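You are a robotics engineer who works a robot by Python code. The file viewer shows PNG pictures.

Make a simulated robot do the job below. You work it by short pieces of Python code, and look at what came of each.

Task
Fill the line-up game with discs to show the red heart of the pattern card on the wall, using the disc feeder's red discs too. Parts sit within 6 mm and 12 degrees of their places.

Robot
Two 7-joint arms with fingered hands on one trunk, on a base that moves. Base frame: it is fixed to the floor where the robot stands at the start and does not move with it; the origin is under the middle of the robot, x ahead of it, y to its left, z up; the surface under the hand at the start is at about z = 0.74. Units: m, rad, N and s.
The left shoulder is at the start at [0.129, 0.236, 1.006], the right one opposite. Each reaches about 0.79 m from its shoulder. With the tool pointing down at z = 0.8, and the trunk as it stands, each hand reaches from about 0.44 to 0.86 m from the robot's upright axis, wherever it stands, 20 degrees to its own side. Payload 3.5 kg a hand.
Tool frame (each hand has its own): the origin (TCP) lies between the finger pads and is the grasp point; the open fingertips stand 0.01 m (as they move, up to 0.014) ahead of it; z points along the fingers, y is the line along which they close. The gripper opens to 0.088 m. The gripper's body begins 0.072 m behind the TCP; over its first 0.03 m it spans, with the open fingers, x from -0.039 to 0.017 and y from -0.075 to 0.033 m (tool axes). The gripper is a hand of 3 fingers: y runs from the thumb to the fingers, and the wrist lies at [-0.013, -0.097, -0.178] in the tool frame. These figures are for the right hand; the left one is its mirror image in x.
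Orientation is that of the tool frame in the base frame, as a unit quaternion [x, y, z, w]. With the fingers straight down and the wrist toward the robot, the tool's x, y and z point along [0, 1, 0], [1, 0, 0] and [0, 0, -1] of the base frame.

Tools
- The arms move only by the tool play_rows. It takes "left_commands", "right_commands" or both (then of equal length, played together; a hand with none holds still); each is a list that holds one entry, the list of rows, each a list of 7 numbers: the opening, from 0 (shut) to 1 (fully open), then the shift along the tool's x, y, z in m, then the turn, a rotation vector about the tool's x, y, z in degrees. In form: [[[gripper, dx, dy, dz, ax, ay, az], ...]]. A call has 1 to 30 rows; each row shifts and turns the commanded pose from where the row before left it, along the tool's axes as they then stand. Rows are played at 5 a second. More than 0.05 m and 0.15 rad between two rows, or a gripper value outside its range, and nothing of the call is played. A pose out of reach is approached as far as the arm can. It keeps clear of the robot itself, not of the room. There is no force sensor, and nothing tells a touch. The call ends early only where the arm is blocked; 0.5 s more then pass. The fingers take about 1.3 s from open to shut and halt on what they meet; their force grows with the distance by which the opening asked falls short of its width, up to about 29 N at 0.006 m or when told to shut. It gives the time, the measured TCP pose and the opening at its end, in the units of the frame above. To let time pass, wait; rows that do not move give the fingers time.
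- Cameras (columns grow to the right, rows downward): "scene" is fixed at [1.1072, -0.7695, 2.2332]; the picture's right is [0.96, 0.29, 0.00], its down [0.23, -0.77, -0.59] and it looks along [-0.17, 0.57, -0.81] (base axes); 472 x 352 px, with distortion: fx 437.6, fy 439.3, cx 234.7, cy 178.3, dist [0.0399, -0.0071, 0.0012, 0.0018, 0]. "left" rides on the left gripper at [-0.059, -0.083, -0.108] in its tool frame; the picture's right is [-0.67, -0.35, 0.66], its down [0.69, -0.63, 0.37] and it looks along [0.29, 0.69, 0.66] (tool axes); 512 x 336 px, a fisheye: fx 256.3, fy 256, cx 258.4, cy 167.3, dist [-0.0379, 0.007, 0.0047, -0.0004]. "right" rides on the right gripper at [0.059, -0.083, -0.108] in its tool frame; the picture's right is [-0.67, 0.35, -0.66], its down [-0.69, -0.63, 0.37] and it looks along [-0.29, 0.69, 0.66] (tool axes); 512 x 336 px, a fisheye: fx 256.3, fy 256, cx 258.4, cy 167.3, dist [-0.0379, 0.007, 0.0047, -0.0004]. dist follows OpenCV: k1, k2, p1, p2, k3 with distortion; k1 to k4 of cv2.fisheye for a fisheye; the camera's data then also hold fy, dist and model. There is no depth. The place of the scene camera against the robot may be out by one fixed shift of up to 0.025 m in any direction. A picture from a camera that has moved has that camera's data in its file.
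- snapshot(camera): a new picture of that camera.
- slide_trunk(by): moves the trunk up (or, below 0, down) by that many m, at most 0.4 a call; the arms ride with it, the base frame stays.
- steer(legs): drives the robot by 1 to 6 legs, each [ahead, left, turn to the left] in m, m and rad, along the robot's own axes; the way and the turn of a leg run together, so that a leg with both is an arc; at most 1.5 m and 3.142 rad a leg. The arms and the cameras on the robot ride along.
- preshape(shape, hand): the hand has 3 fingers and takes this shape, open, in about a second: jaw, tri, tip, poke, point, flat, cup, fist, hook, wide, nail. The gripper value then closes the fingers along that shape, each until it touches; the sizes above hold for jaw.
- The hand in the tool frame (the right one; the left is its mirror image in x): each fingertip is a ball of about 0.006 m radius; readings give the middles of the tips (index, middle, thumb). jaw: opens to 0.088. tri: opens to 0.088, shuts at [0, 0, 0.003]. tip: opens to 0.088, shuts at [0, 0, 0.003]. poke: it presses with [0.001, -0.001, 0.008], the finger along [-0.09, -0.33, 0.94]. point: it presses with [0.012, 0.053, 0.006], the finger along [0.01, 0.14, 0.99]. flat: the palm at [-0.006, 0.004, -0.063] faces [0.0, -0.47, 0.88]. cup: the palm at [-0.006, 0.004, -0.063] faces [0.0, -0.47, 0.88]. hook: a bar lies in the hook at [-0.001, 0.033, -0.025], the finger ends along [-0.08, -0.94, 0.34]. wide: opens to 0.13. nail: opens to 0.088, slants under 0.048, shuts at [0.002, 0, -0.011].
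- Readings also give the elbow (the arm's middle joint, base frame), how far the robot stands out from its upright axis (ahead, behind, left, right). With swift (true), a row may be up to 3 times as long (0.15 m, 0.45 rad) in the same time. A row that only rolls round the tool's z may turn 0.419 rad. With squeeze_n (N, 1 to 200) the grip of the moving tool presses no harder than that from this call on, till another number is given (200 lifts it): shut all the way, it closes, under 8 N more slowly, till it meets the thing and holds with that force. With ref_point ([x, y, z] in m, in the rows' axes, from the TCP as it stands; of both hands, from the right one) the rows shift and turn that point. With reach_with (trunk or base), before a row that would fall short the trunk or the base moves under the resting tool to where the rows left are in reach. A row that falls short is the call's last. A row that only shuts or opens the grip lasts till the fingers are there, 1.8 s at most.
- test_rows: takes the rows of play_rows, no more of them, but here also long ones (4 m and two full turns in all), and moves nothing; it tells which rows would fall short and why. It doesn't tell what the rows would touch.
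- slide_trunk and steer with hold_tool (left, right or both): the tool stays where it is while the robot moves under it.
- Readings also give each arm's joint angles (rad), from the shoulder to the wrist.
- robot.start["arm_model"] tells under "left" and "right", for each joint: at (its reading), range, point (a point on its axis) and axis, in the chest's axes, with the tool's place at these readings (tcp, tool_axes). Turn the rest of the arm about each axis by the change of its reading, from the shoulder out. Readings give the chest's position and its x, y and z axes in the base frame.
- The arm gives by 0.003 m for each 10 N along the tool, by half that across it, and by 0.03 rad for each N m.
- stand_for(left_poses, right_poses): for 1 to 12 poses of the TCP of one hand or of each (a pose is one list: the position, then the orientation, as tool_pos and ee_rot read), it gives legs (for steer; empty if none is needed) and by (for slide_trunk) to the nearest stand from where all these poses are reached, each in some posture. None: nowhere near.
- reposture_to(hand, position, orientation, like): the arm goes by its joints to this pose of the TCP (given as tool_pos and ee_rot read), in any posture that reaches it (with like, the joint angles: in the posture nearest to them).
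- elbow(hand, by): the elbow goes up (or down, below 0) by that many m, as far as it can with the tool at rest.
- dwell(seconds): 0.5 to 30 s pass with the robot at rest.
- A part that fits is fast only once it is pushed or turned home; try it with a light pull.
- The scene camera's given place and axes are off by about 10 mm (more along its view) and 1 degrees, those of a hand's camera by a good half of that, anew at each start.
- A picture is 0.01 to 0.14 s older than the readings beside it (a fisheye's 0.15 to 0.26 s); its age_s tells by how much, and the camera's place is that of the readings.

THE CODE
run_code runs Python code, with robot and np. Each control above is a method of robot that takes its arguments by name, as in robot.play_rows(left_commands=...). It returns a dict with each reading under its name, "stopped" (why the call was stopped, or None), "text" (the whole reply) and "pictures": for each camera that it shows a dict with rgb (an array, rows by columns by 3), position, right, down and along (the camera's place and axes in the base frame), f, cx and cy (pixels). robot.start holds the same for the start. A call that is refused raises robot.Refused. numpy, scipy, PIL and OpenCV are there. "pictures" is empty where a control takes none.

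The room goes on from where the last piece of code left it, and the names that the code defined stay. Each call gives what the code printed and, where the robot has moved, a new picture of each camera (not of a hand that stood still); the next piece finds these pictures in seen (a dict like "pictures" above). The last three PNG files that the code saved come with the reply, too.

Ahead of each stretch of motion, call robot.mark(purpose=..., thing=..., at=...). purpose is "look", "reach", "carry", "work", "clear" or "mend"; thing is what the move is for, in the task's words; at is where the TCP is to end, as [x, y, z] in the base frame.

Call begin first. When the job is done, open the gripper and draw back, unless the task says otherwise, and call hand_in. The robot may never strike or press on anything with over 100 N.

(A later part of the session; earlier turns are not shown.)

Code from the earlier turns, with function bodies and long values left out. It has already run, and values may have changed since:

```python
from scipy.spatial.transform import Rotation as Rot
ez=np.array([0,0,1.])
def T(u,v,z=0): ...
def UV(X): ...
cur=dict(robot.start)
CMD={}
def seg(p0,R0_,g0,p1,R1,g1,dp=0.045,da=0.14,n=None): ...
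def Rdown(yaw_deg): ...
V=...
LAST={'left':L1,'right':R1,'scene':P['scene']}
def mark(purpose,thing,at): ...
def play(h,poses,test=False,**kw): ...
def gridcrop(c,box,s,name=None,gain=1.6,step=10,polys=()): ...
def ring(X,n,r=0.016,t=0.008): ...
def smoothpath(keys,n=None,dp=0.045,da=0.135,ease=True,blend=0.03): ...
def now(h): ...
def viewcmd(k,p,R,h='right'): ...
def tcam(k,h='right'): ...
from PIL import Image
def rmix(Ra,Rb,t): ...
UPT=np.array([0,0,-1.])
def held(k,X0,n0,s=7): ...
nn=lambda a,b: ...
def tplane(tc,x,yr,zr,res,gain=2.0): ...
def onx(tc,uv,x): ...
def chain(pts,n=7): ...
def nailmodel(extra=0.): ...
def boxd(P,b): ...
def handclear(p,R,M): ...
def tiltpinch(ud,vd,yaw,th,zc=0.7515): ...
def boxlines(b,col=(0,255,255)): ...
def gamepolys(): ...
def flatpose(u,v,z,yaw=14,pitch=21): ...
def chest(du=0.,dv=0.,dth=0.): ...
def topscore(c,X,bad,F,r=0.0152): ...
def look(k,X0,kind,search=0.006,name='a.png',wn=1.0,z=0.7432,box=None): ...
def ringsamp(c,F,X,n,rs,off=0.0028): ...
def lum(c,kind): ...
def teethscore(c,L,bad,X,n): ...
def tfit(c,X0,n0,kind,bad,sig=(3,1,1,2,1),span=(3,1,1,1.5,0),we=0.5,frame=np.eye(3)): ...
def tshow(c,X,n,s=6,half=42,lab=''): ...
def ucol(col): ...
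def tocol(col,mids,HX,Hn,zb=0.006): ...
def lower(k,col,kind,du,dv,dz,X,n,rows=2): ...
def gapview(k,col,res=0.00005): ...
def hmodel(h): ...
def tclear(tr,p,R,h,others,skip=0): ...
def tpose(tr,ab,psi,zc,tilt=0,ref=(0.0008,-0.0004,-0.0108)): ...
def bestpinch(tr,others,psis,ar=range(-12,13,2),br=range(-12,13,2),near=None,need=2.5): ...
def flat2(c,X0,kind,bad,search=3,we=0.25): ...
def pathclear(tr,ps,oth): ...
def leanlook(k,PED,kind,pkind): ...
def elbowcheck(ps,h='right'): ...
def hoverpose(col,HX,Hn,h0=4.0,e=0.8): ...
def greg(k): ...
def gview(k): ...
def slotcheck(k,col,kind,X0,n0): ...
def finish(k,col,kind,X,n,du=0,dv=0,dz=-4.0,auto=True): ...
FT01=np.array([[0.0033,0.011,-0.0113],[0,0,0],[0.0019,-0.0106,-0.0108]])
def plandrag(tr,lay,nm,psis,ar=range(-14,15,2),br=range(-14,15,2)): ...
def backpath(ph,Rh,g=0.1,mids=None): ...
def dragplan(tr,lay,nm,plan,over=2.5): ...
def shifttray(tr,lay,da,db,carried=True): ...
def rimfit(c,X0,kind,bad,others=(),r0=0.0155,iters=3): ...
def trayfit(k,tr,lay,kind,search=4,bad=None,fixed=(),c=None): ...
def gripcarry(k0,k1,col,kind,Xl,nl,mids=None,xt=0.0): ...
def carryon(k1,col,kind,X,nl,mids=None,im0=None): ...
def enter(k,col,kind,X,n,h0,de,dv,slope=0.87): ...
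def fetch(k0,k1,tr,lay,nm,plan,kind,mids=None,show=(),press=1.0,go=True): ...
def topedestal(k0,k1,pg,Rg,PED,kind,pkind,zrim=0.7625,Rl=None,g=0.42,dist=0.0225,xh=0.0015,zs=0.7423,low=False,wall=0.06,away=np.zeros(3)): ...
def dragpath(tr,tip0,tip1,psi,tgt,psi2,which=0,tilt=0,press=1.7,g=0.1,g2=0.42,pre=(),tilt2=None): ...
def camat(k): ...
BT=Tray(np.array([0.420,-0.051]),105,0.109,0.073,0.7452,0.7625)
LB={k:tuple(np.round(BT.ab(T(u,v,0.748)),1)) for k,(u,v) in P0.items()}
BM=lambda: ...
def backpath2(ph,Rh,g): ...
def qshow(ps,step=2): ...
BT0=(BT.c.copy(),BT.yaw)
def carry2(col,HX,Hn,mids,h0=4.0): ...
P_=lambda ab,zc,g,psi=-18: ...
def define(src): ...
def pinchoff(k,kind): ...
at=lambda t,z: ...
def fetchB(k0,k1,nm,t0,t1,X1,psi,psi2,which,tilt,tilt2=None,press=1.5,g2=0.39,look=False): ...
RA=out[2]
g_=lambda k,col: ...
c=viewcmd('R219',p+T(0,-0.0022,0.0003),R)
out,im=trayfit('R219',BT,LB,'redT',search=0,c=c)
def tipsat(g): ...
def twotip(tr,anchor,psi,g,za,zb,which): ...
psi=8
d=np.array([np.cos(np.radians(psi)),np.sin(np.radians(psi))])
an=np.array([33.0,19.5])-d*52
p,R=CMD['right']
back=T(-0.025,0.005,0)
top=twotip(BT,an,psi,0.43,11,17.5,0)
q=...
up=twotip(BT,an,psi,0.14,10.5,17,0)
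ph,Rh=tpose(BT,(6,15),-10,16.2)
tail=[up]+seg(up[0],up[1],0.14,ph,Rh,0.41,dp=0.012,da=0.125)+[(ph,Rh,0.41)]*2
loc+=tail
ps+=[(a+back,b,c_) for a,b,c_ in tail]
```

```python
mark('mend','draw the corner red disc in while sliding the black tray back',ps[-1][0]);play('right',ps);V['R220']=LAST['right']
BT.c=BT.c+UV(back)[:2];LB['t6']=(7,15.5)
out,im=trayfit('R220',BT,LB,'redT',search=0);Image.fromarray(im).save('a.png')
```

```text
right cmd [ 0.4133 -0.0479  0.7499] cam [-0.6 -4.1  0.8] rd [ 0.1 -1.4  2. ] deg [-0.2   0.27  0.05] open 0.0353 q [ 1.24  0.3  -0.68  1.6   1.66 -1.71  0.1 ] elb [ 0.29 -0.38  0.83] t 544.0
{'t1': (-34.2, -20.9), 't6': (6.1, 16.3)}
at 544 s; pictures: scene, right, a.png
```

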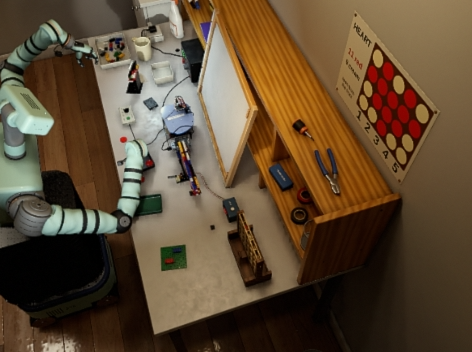

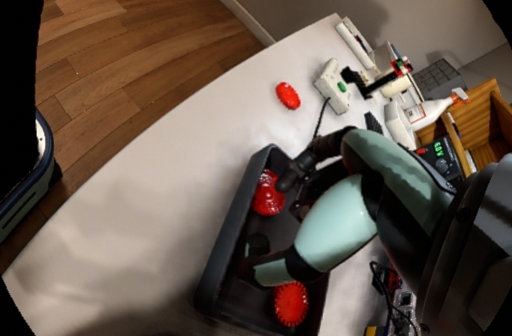

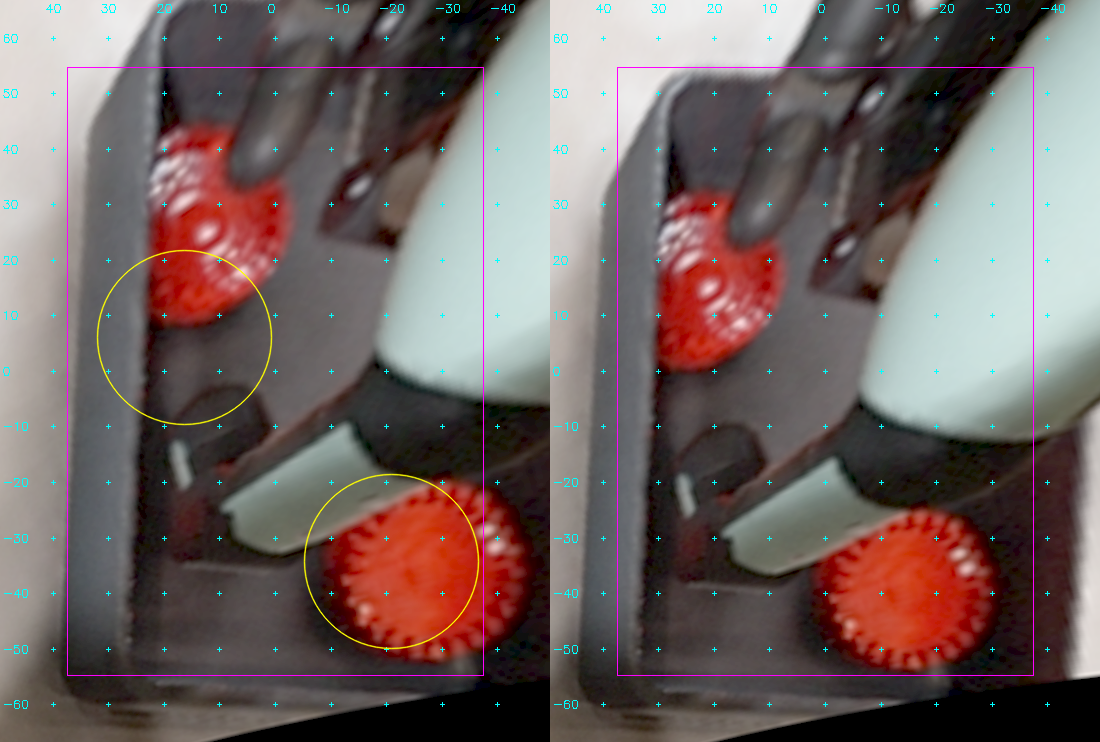

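```python
shifttray(BT,LB,-3.2,-6.7);BT.yaw=99.3;LB.update(t6=(31,20.3),t1=(-32.5,-22.5))
out,im=trayfit('R220',BT,LB,'redT',search=0);Image.fromarray(im).save('b.png');print(BT.c);LB.update(out)
psi=8;d=np.array([np.cos(np.radians(psi)),np.sin(np.radians(psi))]);an=np.array([30.5,19.5])-d*52
top=twotip(BT,an,psi,0.43,10,16,0)
ps=smoothpath([now('right'),top],dp=0.012,da=0.12,blend=0.004,ease=False)+[twotip(BT,an,psi,0.43,5.5,11.5,0),twotip(BT,an,psi,0.43,3.6,9.2,0)]
ps+=[twotip(BT,an,psi,g,3.6,9.0,0) for g in(0.38,0.30,0.22,0.15,0.15)]
up=twotip(BT,an,psi,0.15,10.5,17,0);ph,Rh=tpose(BT,(5,15),-10,16.2)
ps+=[up]+seg(up[0],up[1],0.15,ph,Rh,0.41,dp=0.012,da=0.125)+[(ph,Rh,0.41)]*2
w=pathclear(BT,ps,[]);print(len(ps),w,[tclear(BT,p_,R_,6+47*g,[LB['t1']])[1] for p_,R_,g in ps])
if elbowcheck(ps)>0.072 and min(w)>0:
    mark('mend','draw the corner red disc to the middle of the tray',ps[-1][0]);play('right',ps);V['R221']=LAST['right'];LB['t6']=(6,15.5)
    out,im=trayfit('R221',BT,LB,'redT',search=0);Image.fromarray(im).save('a.png')
```

```text
{'t1': (-31.3, -24.5), 't6': (29.9, 20.4)}
[ 0.43570161 -0.05285852]
17 [6.4, 8.0, 7.0, 6.7, 6.7, 6.2, 5.0, 3.5, 1.3, 1.3, 3.3, 5.5, 7.2, 8.9, 7.8, 7.8, 7.8] [26.0, 20.1, 13.9, 12.6, 12.3, 12.3, 12.3, 12.2, 12.1, 12.1, 13.3, 16.1, 19.0, 22.1, 25.2, 25.2, 25.2]
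arm axis to table 0.082 at row 10 [ 0.28 -0.38  0.81] end elbow [ 0.3  -0.38  0.83] miss 0.0000 joint room 0.65
right cmd [ 0.4209 -0.05    0.7499] cam [ 0.6 -3.8 -0.1] rd [-0.3 -0.1  1. ] deg [-0.01  0.19  0.01] open 0.0367 q [ 1.24  0.3  -0.68  1.59  1.62 -1.68  0.12] elb [ 0.3  -0.38  0.83] t 547.6
{'t1': (-39.9, -26.4), 't6': (17.5, 18.1)}
at 548 s; pictures: scene, right, b.png, a.png
```

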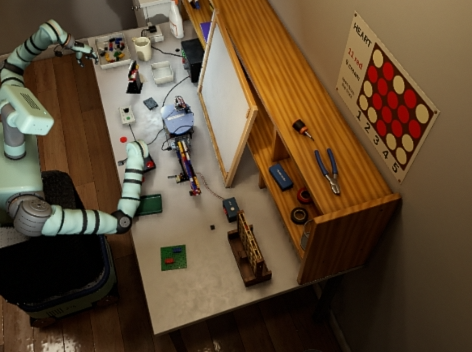

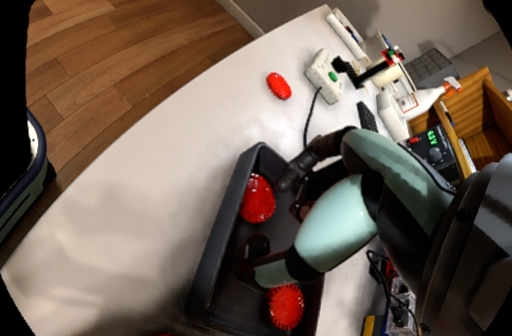

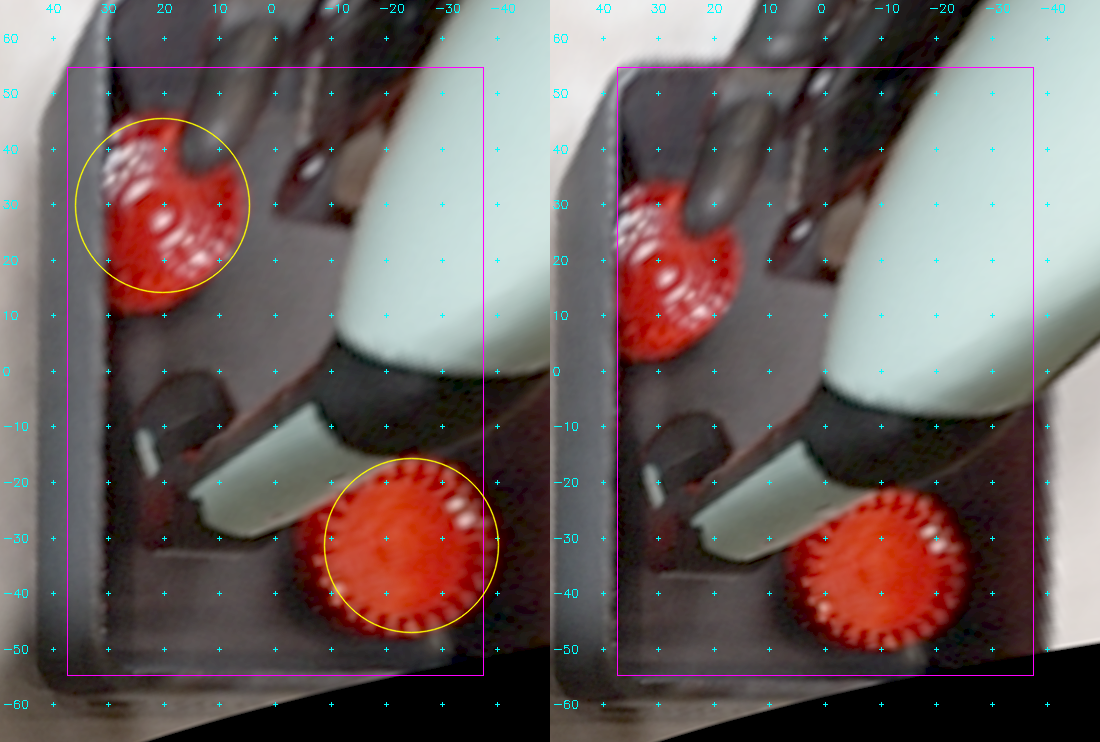

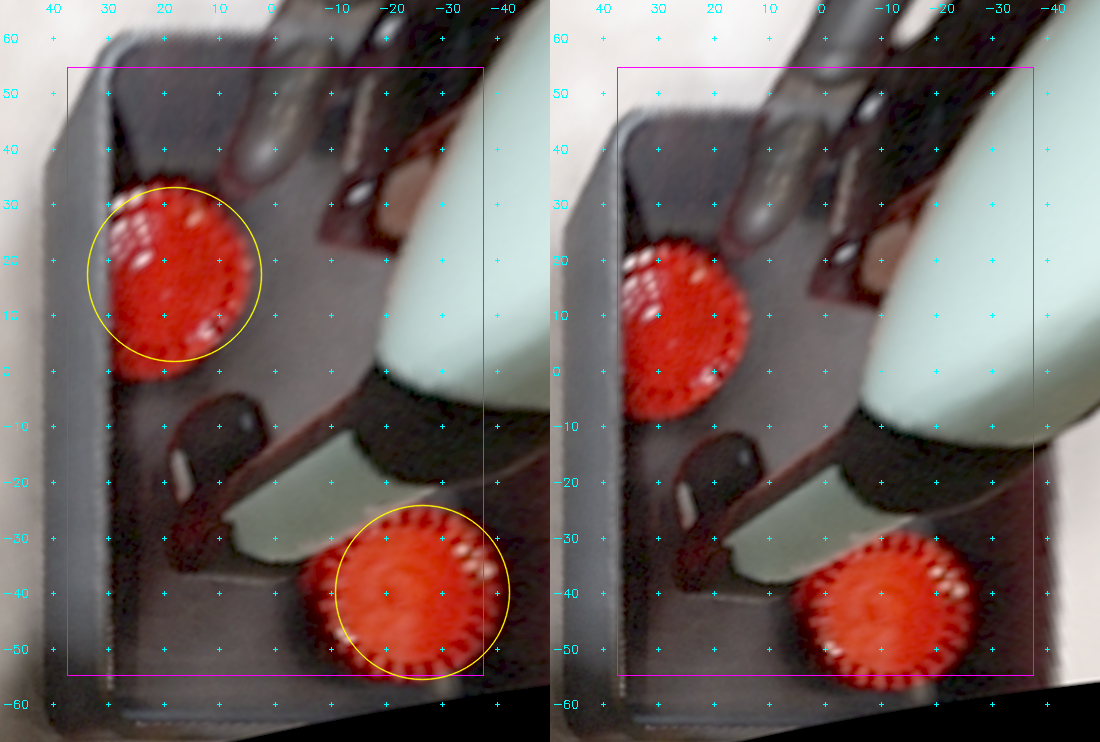

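```python
shifttray(BT,LB,-8.7,-0.6);LB.update(t6=(27.8,20.3),t1=(-31.5,-23))
psi=10;d=np.array([np.cos(np.radians(psi)),np.sin(np.radians(psi))]);an=np.array([28.0,19.5])-d*50
top=twotip(BT,an,psi,0.41,10,16,0)
ps=smoothpath([now('right'),top],dp=0.012,da=0.125,blend=0.004,ease=False)+[twotip(BT,an,psi,0.41,5.5,11.5,0),twotip(BT,an,psi,0.41,3.6,9.6,0)]
ps+=[twotip(BT,an,psi,g,3.6,9.6,0) for g in(0.36,0.29,0.22,0.16,0.16)]
up=twotip(BT,an,psi,0.16,10.5,17,0);ph,Rh=tpose(BT,(5,15),-8,16.2)
ps+=[up]+seg(up[0],up[1],0.16,ph,Rh,0.41,dp=0.012,da=0.125)+[(ph,Rh,0.41)]*2
w=pathclear(BT,ps,[]);print(len(ps),w,[tclear(BT,p_,R_,6+47*g,[LB['t1']])[1] for p_,R_,g in ps])
if elbowcheck(ps)>0.072 and min(w)>0:
    mark('mend','draw the corner red disc to the middle of the tray',ps[-1][0]);play('right',ps,squeeze_n=200);V['R222']=LAST['right'];LB['t6']=(6,15.5)
    out,im=trayfit('R222',BT,LB,'redT',search=0);Image.fromarray(im).save('a.png')
```

```text
18 [3.6, 6.0, 8.9, 6.8, 6.3, 6.2, 5.5, 4.4, 2.9, 1.0, 1.0, 3.5, 5.5, 7.1, 8.7, 7.7, 7.7, 7.7] [23.0, 18.9, 14.9, 10.9, 9.3, 8.9, 8.9, 8.8, 8.7, 8.7, 8.7, 10.2, 13.2, 16.4, 19.7, 23.1, 23.1, 23.1]
arm axis to table 0.084 at row 9 [ 0.28 -0.39  0.81] end elbow [ 0.3  -0.39  0.83] miss 0.0000 joint room 0.67
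right cmd [ 0.4229 -0.0584  0.7499] cam [-0.1 -4.4 -0.4] rd [-0.8 -1.   1.1] deg [-0.04  0.11  0.07] open 0.0352 q [ 1.24  0.32 -0.67  1.59  1.66 -1.69  0.07] elb [ 0.3  -0.39  0.83] t 551.7
{'t1': (-28.5, -23.7), 't6': (13.0, 18.4)}
at 552 s; pictures: scene, right, a.png
```

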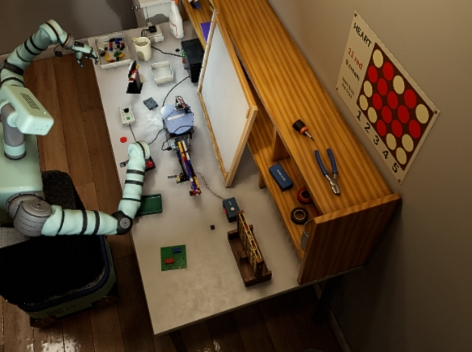

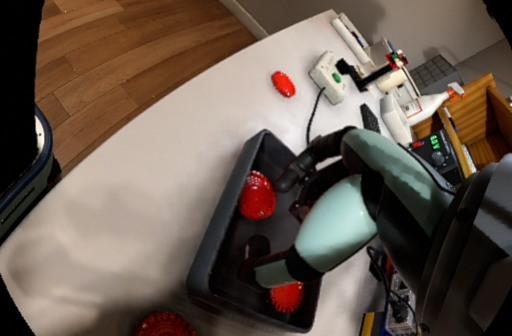

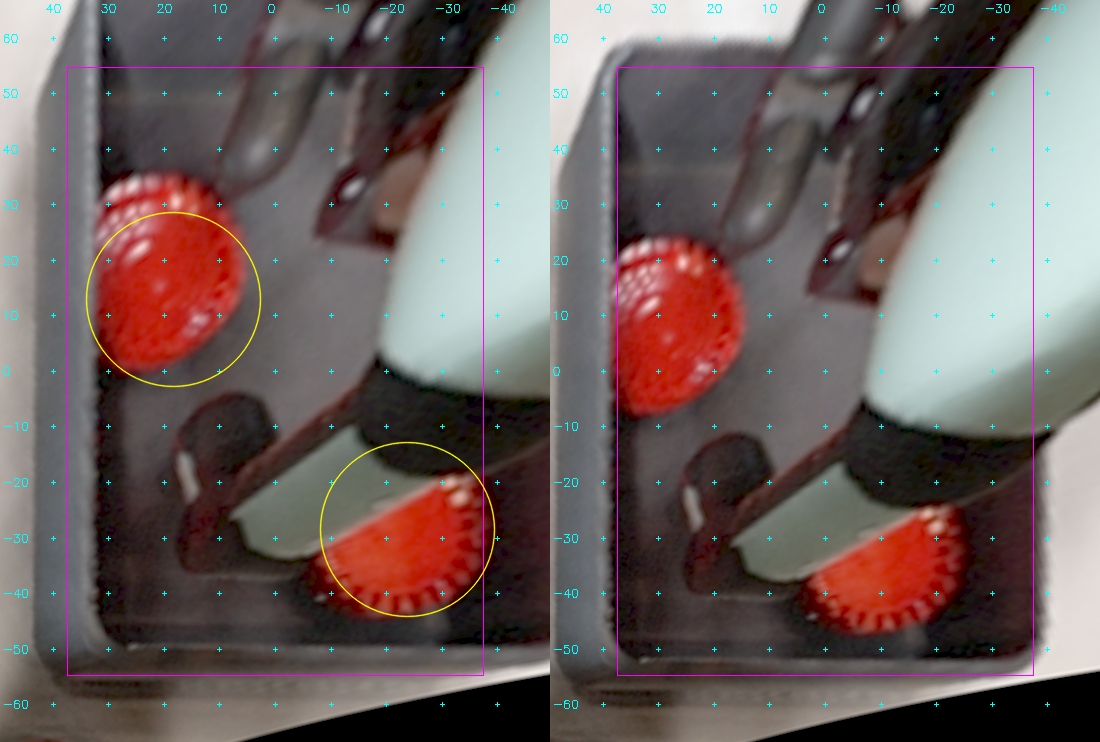

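```python
shifttray(BT,LB,3.2,0.5);LB.update(t6=(16.8,20.8),t1=(-31.5,-23))
out,im=trayfit('R222',BT,LB,'redT',search=0);Image.fromarray(im).save('b.png')
ref=(0.0014,-0.0004,-0.0106);psi=-4;g=0.40;dd=np.array([np.cos(np.radians(psi)),np.sin(np.radians(psi))])
P_=lambda s,z:tpose(BT,np.array([16.8,20.8])+s*dd,psi,z,0,ref)+(g,)
ps=[P_(-2.2,15.5),P_(-2.6,12.2),P_(-4.8,10.0),P_(-7.8,7.2),P_(-9,4.8),P_(-9,4.7)];print(pathclear(BT,ps,[]))
pg,Rg=ps[-1][:2];mark('reach','red disc',pg)
play('right',ps+[(pg,Rg,0),(pg,Rg,0)],squeeze_n=6);V['R223']=LAST['right'];o=pinchoff('R223','red')*1000;print(cur['right_fingertips'],o)
Image.fromarray(gridcrop(tcam('R223'),(205,160,315,275),5,None,1.9,step=0,polys=list(ring(np.array([0.0012,-0.0004,-0.0098]),UPT,r=0.0157,t=0.0062)))).save('a.png')
```

```text
{'t1': (-31.3, -24.1), 't6': (15.7, 19.3)}
[0.9, -1.6, -0.8, 0.8, 0.9, 0.9]
right cmd [ 0.4156 -0.0535  0.7386] cam [-0.5 -3.   0.2] rd [-0.6 -2.2  1.3] deg [-0.21  0.26 -0.06] open 0.027 q [ 1.23  0.31 -0.69  1.57  1.69 -1.69  0.  ] elb [ 0.29 -0.39  0.83] t 554.1
[[0.002, 0.0188, -0.0107], [-0.007, -0.0025, -0.0452], [0.0016, -0.021, -0.0112]] [ 0.82619012 -0.5        -9.98406594]
at 554 s; pictures: scene, right, b.png, a.png
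```

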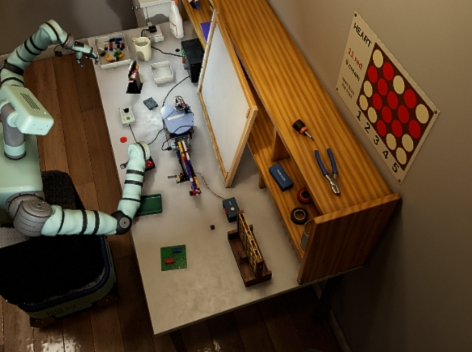

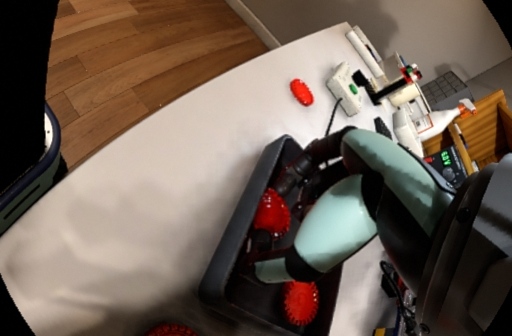

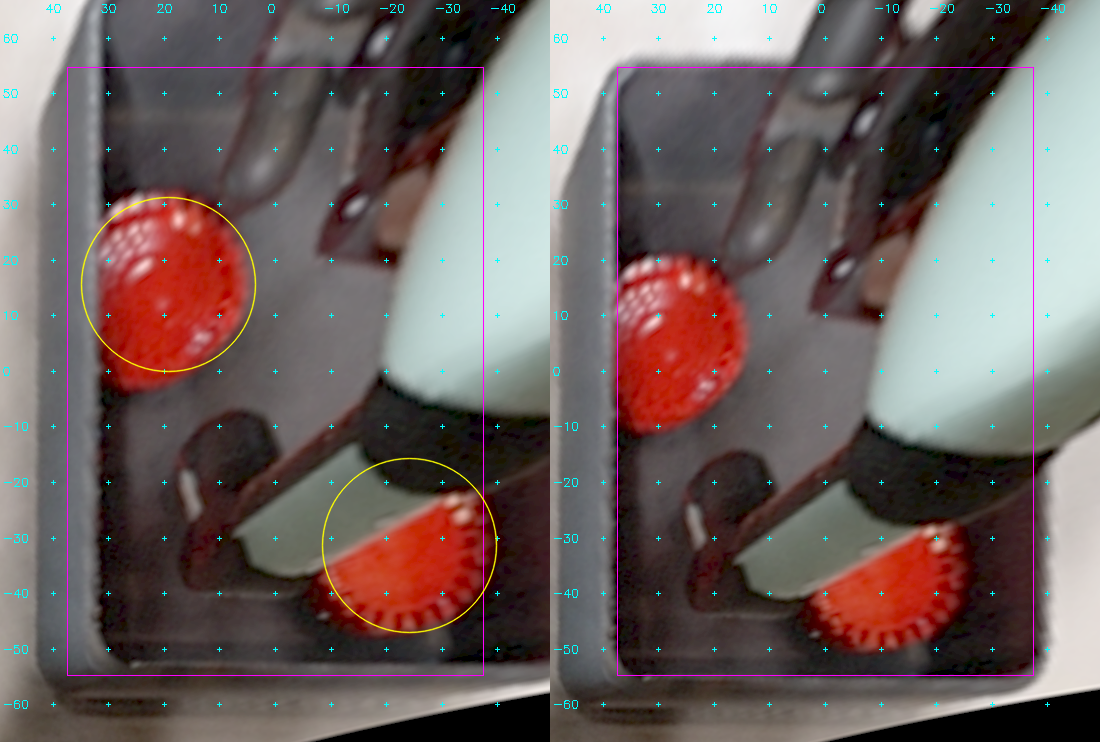

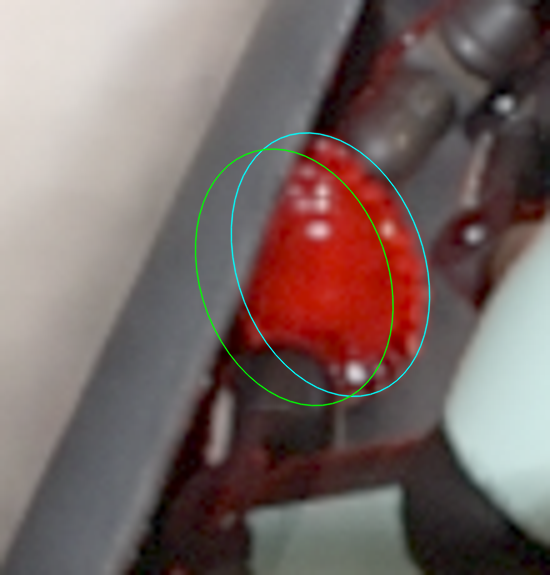

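```python
print(UV(RA))
out=topedestal('R223','R224',pg,Rg,RA,'red','red',Rl=Rdown(64),wall=0.088,away=T(0.003,0.0005,0),held=True)
```

```text
[ 0.41533156 -0.15099821  0.7432    ]
right cmd [ 0.4366 -0.1609  0.7364] cam [-0.8 -4.4 -0.3] rd [-0.1 -4.1  0.7] deg [-0.36  0.28  0.07] open 0.0399 q [ 1.04  0.58 -0.6   1.9   1.46 -1.64  0.47] elb [ 0.26 -0.48  0.81] t 557.7
[[0.0003, 0.0256, -0.0098], [-0.0068, -0.0031, -0.0394], [0.001, -0.0274, -0.0109]]
az 181.9 L 23.3
stand [23.6 -0.1 -6.8] lean [ -1.    0.7 -10.8] [ 0.26 -0.01  0.97] teeth [ -1.8   0.1 -10.6] [ 0.29 -0.04  0.96] 0.39
at 558 s; pictures: scene, right, a.png
```

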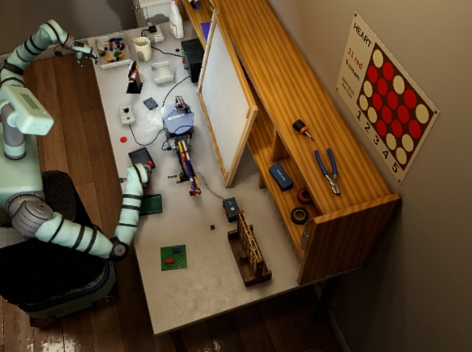

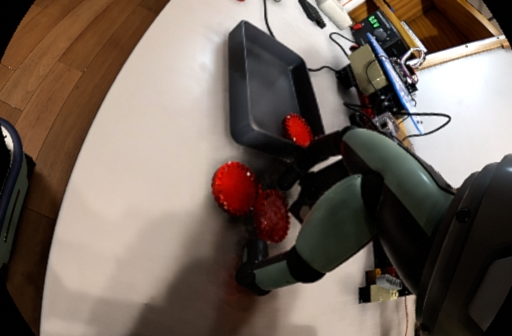

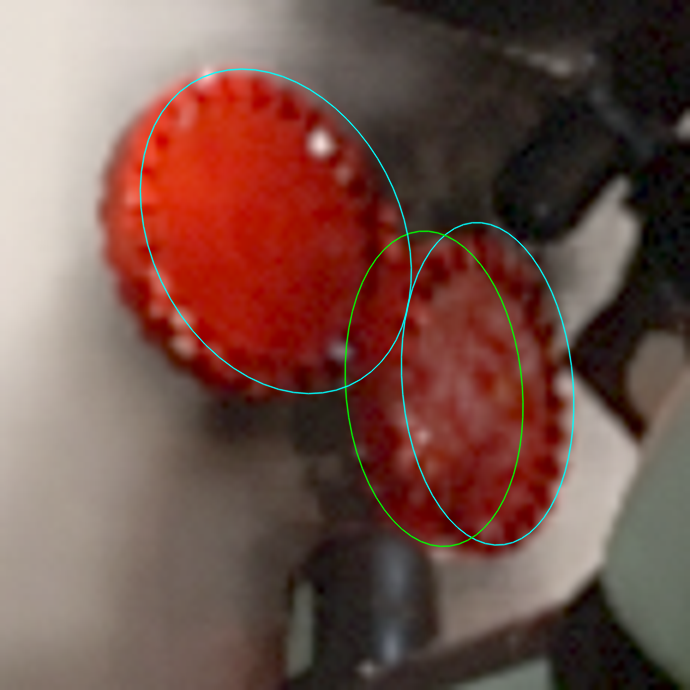

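```python
RA=out[2];LB.pop('t6');Xl=np.array([-0.0015,0.0003,-0.0108])
out2=gripcarry('R225','R226',4,'red',Xl,out[1],xt=0.0012)
```

```text
right cmd [ 0.4393 -0.1617  0.7364] cam [-1.1 -3.2  0.4] rd [-1.5 -1.6  1. ] deg [-0.4   0.33  0.12] open 0.0265 q [ 1.04  0.58 -0.6   1.89  1.46 -1.63  0.46] elb [ 0.26 -0.48  0.81] t 559.6
gripped [ 0.9  0.1 -9.8] [ 0.26 -0.03  0.97] [[0.0021, 0.019, -0.0106], [-0.0061, -0.0027, -0.0463], [0.0015, -0.0208, -0.0115]] off -0.9
arm axis to table 0.103 at row 0 [ 0.27 -0.48  0.82] end elbow [ 0.3  -0.47  0.87] miss 0.0000 joint room 0.28
right cmd [ 0.7233 -0.6805  0.9418] cam [ 0.4 -1.2  0.1] rd [ 0.5 -1.6  0.5] deg [-0.3   0.46  0.43] open 0.026 q [ 1.28  0.5   0.61  1.01 -0.28 -0.82  1.95] elb [ 0.3  -0.47  0.87] t 565.5
R226 disc [  0.8   0.6 -10.1] [ 0.24 -0.05  0.97] tips [[0.7, 19.0, -10.0], [1.1, -20.8, -11.5]] | vs slot: bottom [-4.4 -2.   6.2] tips [-4.7 -0.3 22.1] n [ 1.    0.03 -0.01] tcp-cmd [ 0.8 -1.8 -0.2] 27 [ 0.5  0.8 -0.3]
lands at 1.2
at 566 s; pictures: scene, right, a.png
```

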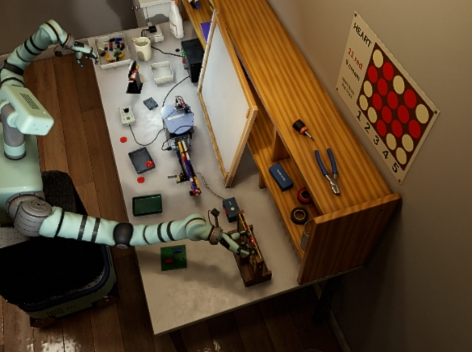

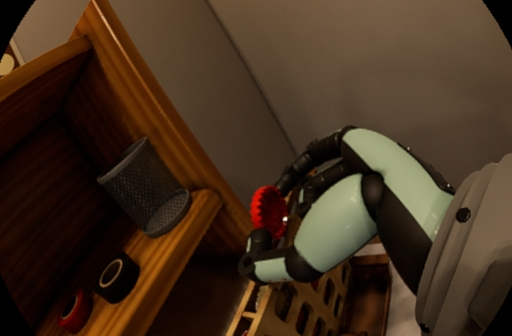

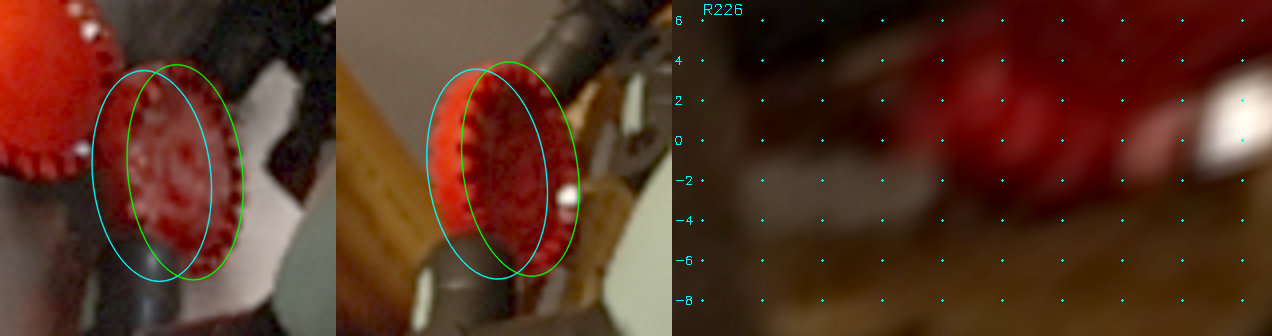

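```python
X,n,bot,tip=out2
res=enter('R227',4,'red',X,n,6.0,0.0,1.0)
```

```text
right cmd [ 0.7293 -0.6795  0.9332] cam [ 0.4 -0.8 -0.4] rd [-0.8  0.2  1.7] deg [-0.38  0.48  0.39] open 0.026 q [ 1.28  0.5   0.6   0.97 -0.32 -0.78  1.98] elb [ 0.31 -0.47  0.88] t 566.6
R227 disc [  0.9   1.  -10.4] [ 0.23 -0.04  0.97] tips [[0.7, 19.0, -10.0], [1.1, -20.8, -11.5]] | vs slot: bottom [ 1.   0.1 -1.1] tips [ 1.1  2.2 14.7] n [ 1.    0.01 -0.02] tcp-cmd [ 0.7 -0.3  0.9] 31 [1.  1.2 0.5]
tips, disc, arm gave [0.  0.1 0.3] free True
right cmd [ 0.7291 -0.6795  0.9292] cam [ 0.8 -1.4 -1.9] rd [ 1.  -0.4  2. ] deg [-0.31  0.4   0.47] open 0.026 q [ 1.28  0.5   0.6   0.96 -0.33 -0.77  1.99] elb [ 0.31 -0.47  0.88] t 567.4
R227f disc [  1.5   1.3 -10.3] [ 0.28 -0.01  0.96] tips [[0.7, 19.0, -10.0], [1.1, -20.8, -11.5]] | vs slot: bottom [ 1.7 -0.1 -5.2] tips [ 0.6  2.2 10. ] n [ 1.   -0.01  0.03] tcp-cmd [ 0.5 -0.2  0.2] 28 [-0.3  1.8  0.4]
tips, disc, arm gave [ 0.   0.6 -0.6] free True
{1: ['c', 'c'], 2: ['c', 'r', 'r', 'r'], 3: ['r', 'r', 'r', 'c'], 4: ['c', 'r', 'r'], 5: ['c', 'c']}
at 569 s; pictures: scene, right, b.png, a.png
```

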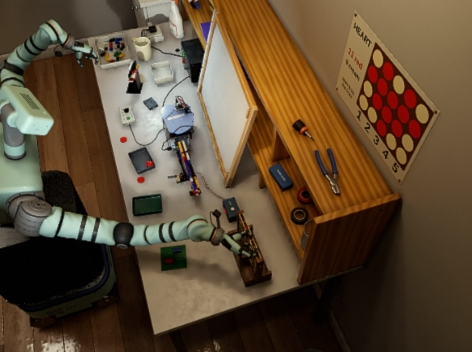

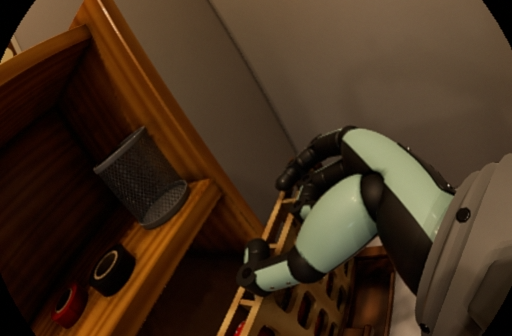

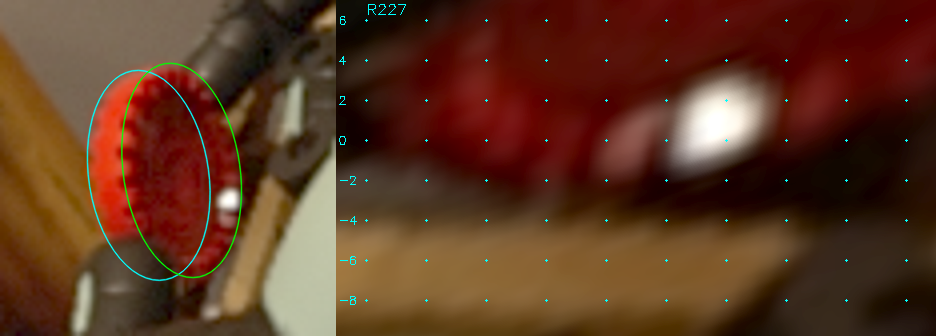

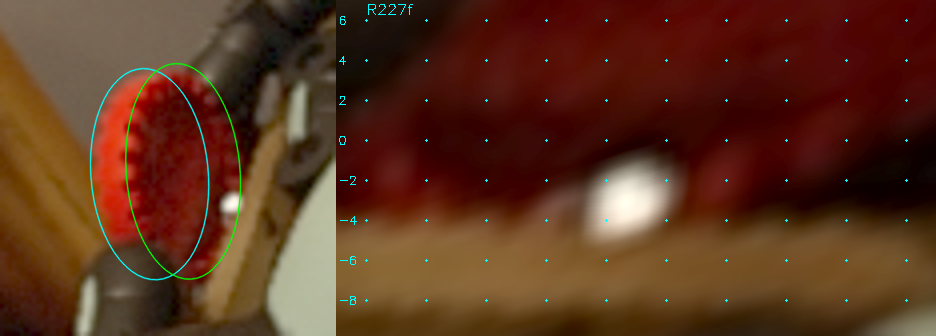

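```python
LB['t1']=(-31.3,-22)
out=fetchB('R228','R229','t1',(-27.5,-18),(6,4),(-1,-2),-52,-28,0,-1,press=1.0,g2=0.41)
```

```text
24 walls [-0.4, -4.3, -5.3, -3.5, 2.1, 6.4, 1.0, -4.1, -4.1, -0.9, 0.5, 2.5, 5.2, 8.5, 10.1, 10.1, 10.1] discs [99, 99, 99, 99, 99, 99, 99, 99, 99, 99, 99, 99, 99, 99, 99, 99, 99]
NOT PLAYED
at 569 s; pictures: none, as the robot has not moved
```

```python
for t0 in[(-27.5,-18),(-25,-16.5),(-24,-19)]:
    print(t0,[(psi,tilt,tclear(BT,*tpose(BT,t0,psi,11,tilt,FT01[0]),10.7,[])[0]) for psi in(-70,-62,-55) for tilt in(0,5,10)])
for t,psi in zip(np.linspace(0,1,5),np.linspace(-62,-30,5)):
    ab=np.array([-25,-17])*(1-t)+np.array([7,4])*t;print(ab,psi,tclear(BT,*tpose(BT,ab,psi,11,4,FT01[0]),10.7,[]))
```

```text
(-27.5, -18) [(-70, 0, -0.8), (-70, 5, -2.3), (-70, 10, -3.9), (-62, 0, -1.0), (-62, 5, -2.5), (-62, 10, -3.9), (-55, 0, -3.7), (-55, 5, -2.5), (-55, 10, -3.9)]
(-25, -16.5) [(-70, 0, -0.0), (-70, 5, -1.7), (-70, 10, -3.3), (-62, 0, -0.4), (-62, 5, -2.0), (-62, 10, -3.5), (-55, 0, -1.6), (-55, 5, -2.1), (-55, 10, -3.6)]
(-24, -19) [(-70, 0, -1.1), (-70, 5, -2.5), (-70, 10, -3.9), (-62, 0, -1.2), (-62, 5, -2.6), (-62, 10, -3.9), (-55, 0, -1.3), (-55, 5, -2.6), (-55, 10, -3.9)]
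[-25. -17.] -62.0 [-1.9]
[-17.   -11.75] -54.0 [1.5]
[-9.  -6.5] -46.0 [6.3]
[-1.   -1.25] -38.0 [9.3]
[7. 4.] -30.0 [8.8]
at 569 s; pictures: none, as the robot has not moved
```

```python
out=fetchB('R228','R229','t1',(-28,-20),(11,3),(-1,-3),-1,-24,2,5,tilt2=1,press=2.4,g2=0.41)
```

```text
27 walls [4.4, 1.1, 0.2, 1.5, 4.8, 9.4, 13.8, 8.0, 2.1, 2.1, 5.2, 6.6, 8.2, 10.1, 12.3, 8.8, 8.8, 8.8] discs [99, 99, 99, 99, 99, 99, 99, 99, 99, 99, 99, 99, 99, 99, 99, 99, 99, 99]
arm axis to table 0.116 at row 2 [ 0.26 -0.51  0.83] end elbow [ 0.31 -0.37  0.86] miss 0.0000 joint room 0.38
right cmd [ 0.4614 -0.0729  0.7588] cam [-0.8 -3.4  1.1] rd [-0.6 -1.8  2. ] deg [-0.13  0.35  0.28] open 0.0086 q [ 1.36  0.31 -0.66  1.36  1.82 -1.82 -0.1 ] elb [ 0.32 -0.37  0.86] t 575.5
right cmd [ 0.4407 -0.0586  0.7492] cam [ 0.2 -2.7  0.5] rd [-1.2 -1.2  2. ] deg [-0.13  0.02  0.18] open 0.0354 q [ 1.22  0.32 -0.67  1.64  1.46 -1.65  0.33] elb [ 0.29 -0.39  0.83] t 579.4
{'t1': (-1.1, -5.3)}
at 579 s; pictures: scene, right, a.png
```

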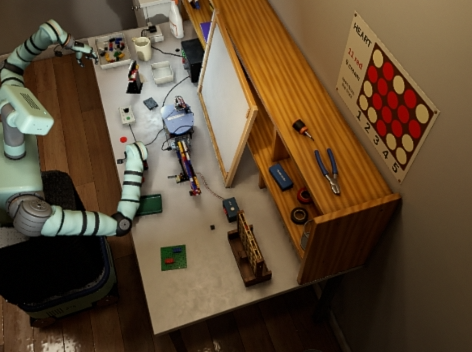

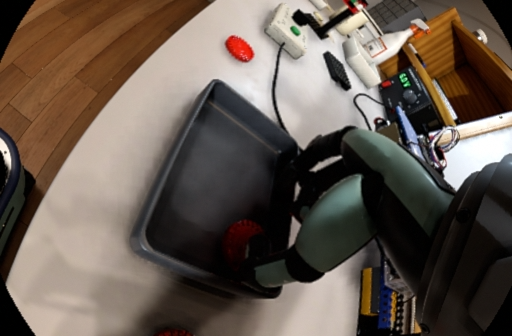

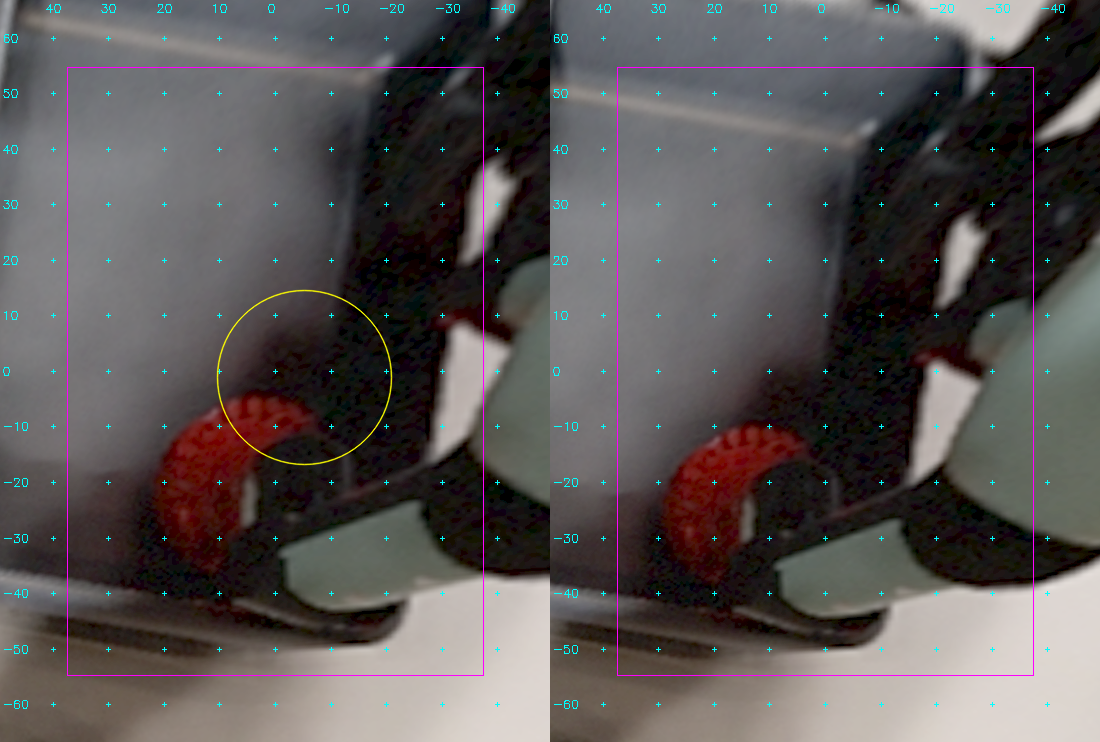

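```python
c=viewcmd('R229',*CMD['right'])
shifttray(BT,LB,13.3,21);BT.yaw=90.0;LB['t1']=(-31,-21)
out,im=trayfit('R229',BT,LB,'redT',search=0);Image.fromarray(im).save('a.png');print(BT.c,BT0)
```

```text
{'t1': (-28.7, -22.0)}
[ 0.41381582 -0.04853857] (array([ 0.4230683 , -0.04738261]), 105)
at 579 s; pictures: a.png
```

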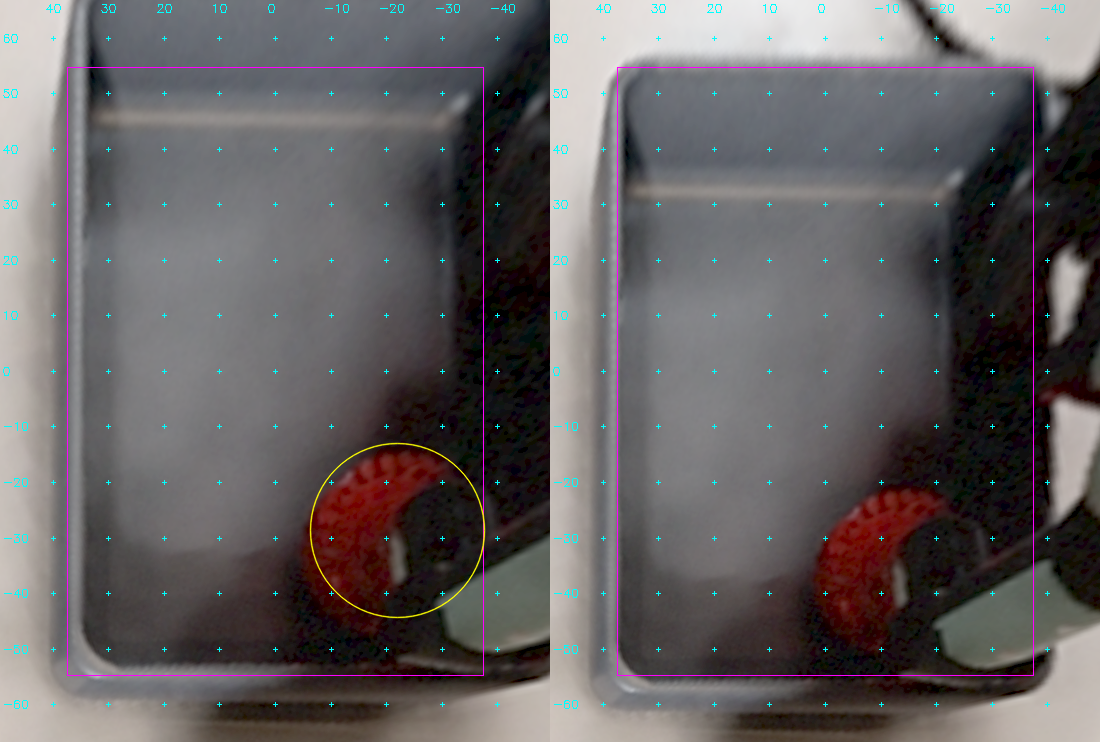

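```python
LB['t1']=(-30,-21.8)
psi=20;d=np.array([np.cos(np.radians(psi)),np.sin(np.radians(psi))]);an=np.array([-30.5,-21.5])+d*52
p,R=CMD['right'];top=twotip(BT,an,psi,0.43,10.5,16.5,2)
ps=smoothpath([now('right'),(p+T(-0.005,0,0.004),R,0.41),top],dp=0.012,da=0.125,blend=0.004,ease=False)+[twotip(BT,an,psi,0.43,5.8,11.8,2),twotip(BT,an,psi,0.43,3.7,9.4,2)]
ps+=[twotip(BT,an,psi,g,3.7,9.4,2) for g in(0.38,0.30,0.22,0.14,0.14)]
up=twotip(BT,an,psi,0.14,10.5,17,2);ph,Rh=tpose(BT,(-5,-11),-12,16.2)
ps+=[up]+seg(up[0],up[1],0.14,ph,Rh,0.41,dp=0.012,da=0.13)+[(ph,Rh,0.41)]*2
w=pathclear(BT,ps,[]);print(len(ps),w)
S=hmodel(6+47*0.14);q=ps[-10];print('lowest',np.round(np.sort(((q[0]+q[1].apply(S[:,:3]/1000))[:,2]-BT.zf)*1000-S[:,3])[:6],1))
elbowcheck(ps)
```

```text
21 [4.0, 3.7, 3.6, 3.6, 4.0, 4.9, 1.8, 0.7, 4.1, 6.8, 9.5, 8.2, 8.2, 11.0, 11.7, 12.7, 12.8, 7.9, 3.7, 3.7, 3.7]
lowest [-2.1 -1.   0.1  1.2  2.3  3.2]
arm axis to table 0.095 at row 18 [ 0.29 -0.39  0.83] end elbow [ 0.29 -0.39  0.83] miss 0.0000 joint room 0.61
at 579 s; pictures: none, as the robot has not moved
```

```python
mark('work','draw the last red disc to the middle of the black tray',ps[-1][0]);play('right',ps,squeeze_n=200);V['R230']=LAST['right'];LB['t1']=(-6,-12)
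out,im=trayfit('R230',BT,LB,'redT',search=0);Image.fromarray(im).save('a.png')
```

```text
right cmd [ 0.4257 -0.0533  0.7499] cam [-1.6 -5.  -0.4] rd [ 0.2 -2.3  1.2] deg [-0.34 -0.    0.33] open 0.0361 q [ 1.23  0.34 -0.71  1.67  1.49 -1.64  0.33] elb [ 0.3  -0.39  0.83] t 583.8
{'t1': (-2.4, -13.4)}
at 584 s; pictures: scene, right, a.png
```

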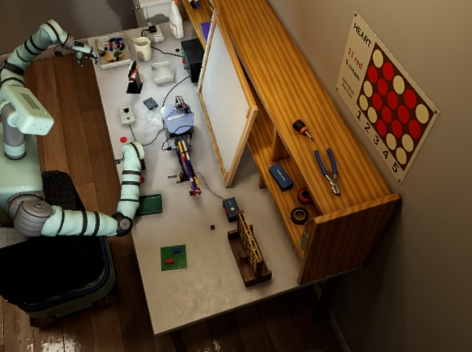

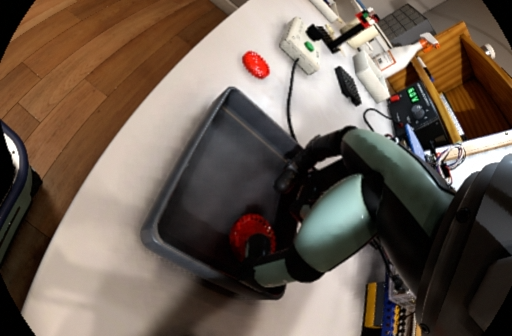

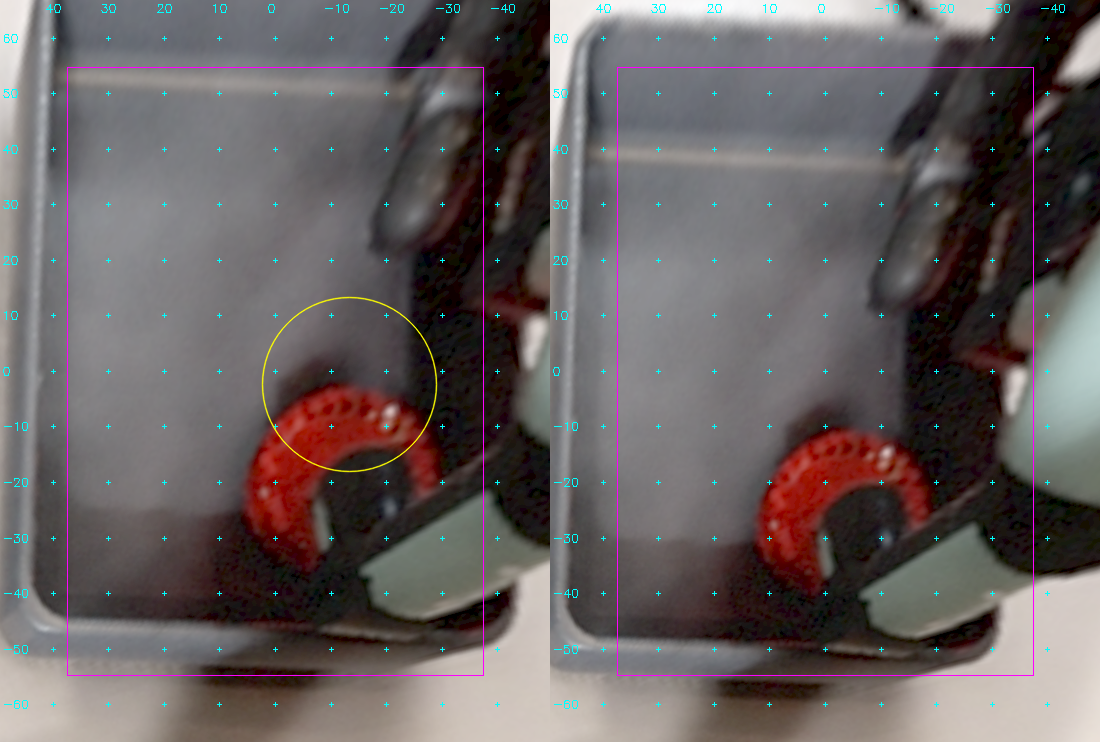

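```python
shifttray(BT,LB,5.7,7.7);BT.yaw=88.5;LB['t1']=(-23.5,-21.5)
p,R=CMD['right'];Rw=Rdown(BT.yaw);pw=BT.P(-4.5,-20.5,0.7445+0.030)
ps=[(p+0.012*ez,R,0.41),((p+pw)/2*[1,1,0]+0.774*ez,rmix(R,Rw,0.5),0.6),(pw,Rw,0.8),(pw,Rw,0.8),(pw,Rw,0.8)]
mark('reach','last red disc in the black tray',pw);play('right',ps,squeeze_n=6);V['R231']=LAST['right'];print(cur['right_fingertips'])
out,im=trayfit('R231',BT,LB,'redT',search=0);Image.fromarray(im).save('a.png')
Image.fromarray(gridcrop(tcam('R231'),(170,90,400,336),4,None,1.9,step=0)).save('b.png')
```

```text
right cmd [ 0.4265 -0.0479  0.7745] cam [-0.5 -2.1  0.1] rd [-0.6 -1.1  0.4] deg [-0.32  0.27  0.06] open 0.0709 q [ 1.31  0.33 -0.69  1.59  1.68 -1.69  0.18] elb [ 0.31 -0.38  0.85] t 585.0
[[-0.0004, 0.0414, 0.0019], [-0.0071, -0.0029, -0.0395], [0.0001, -0.0419, 0.0026]]
{'t1': (-23.7, -20.9)}
at 585 s; pictures: scene, right, a.png, b.png
```

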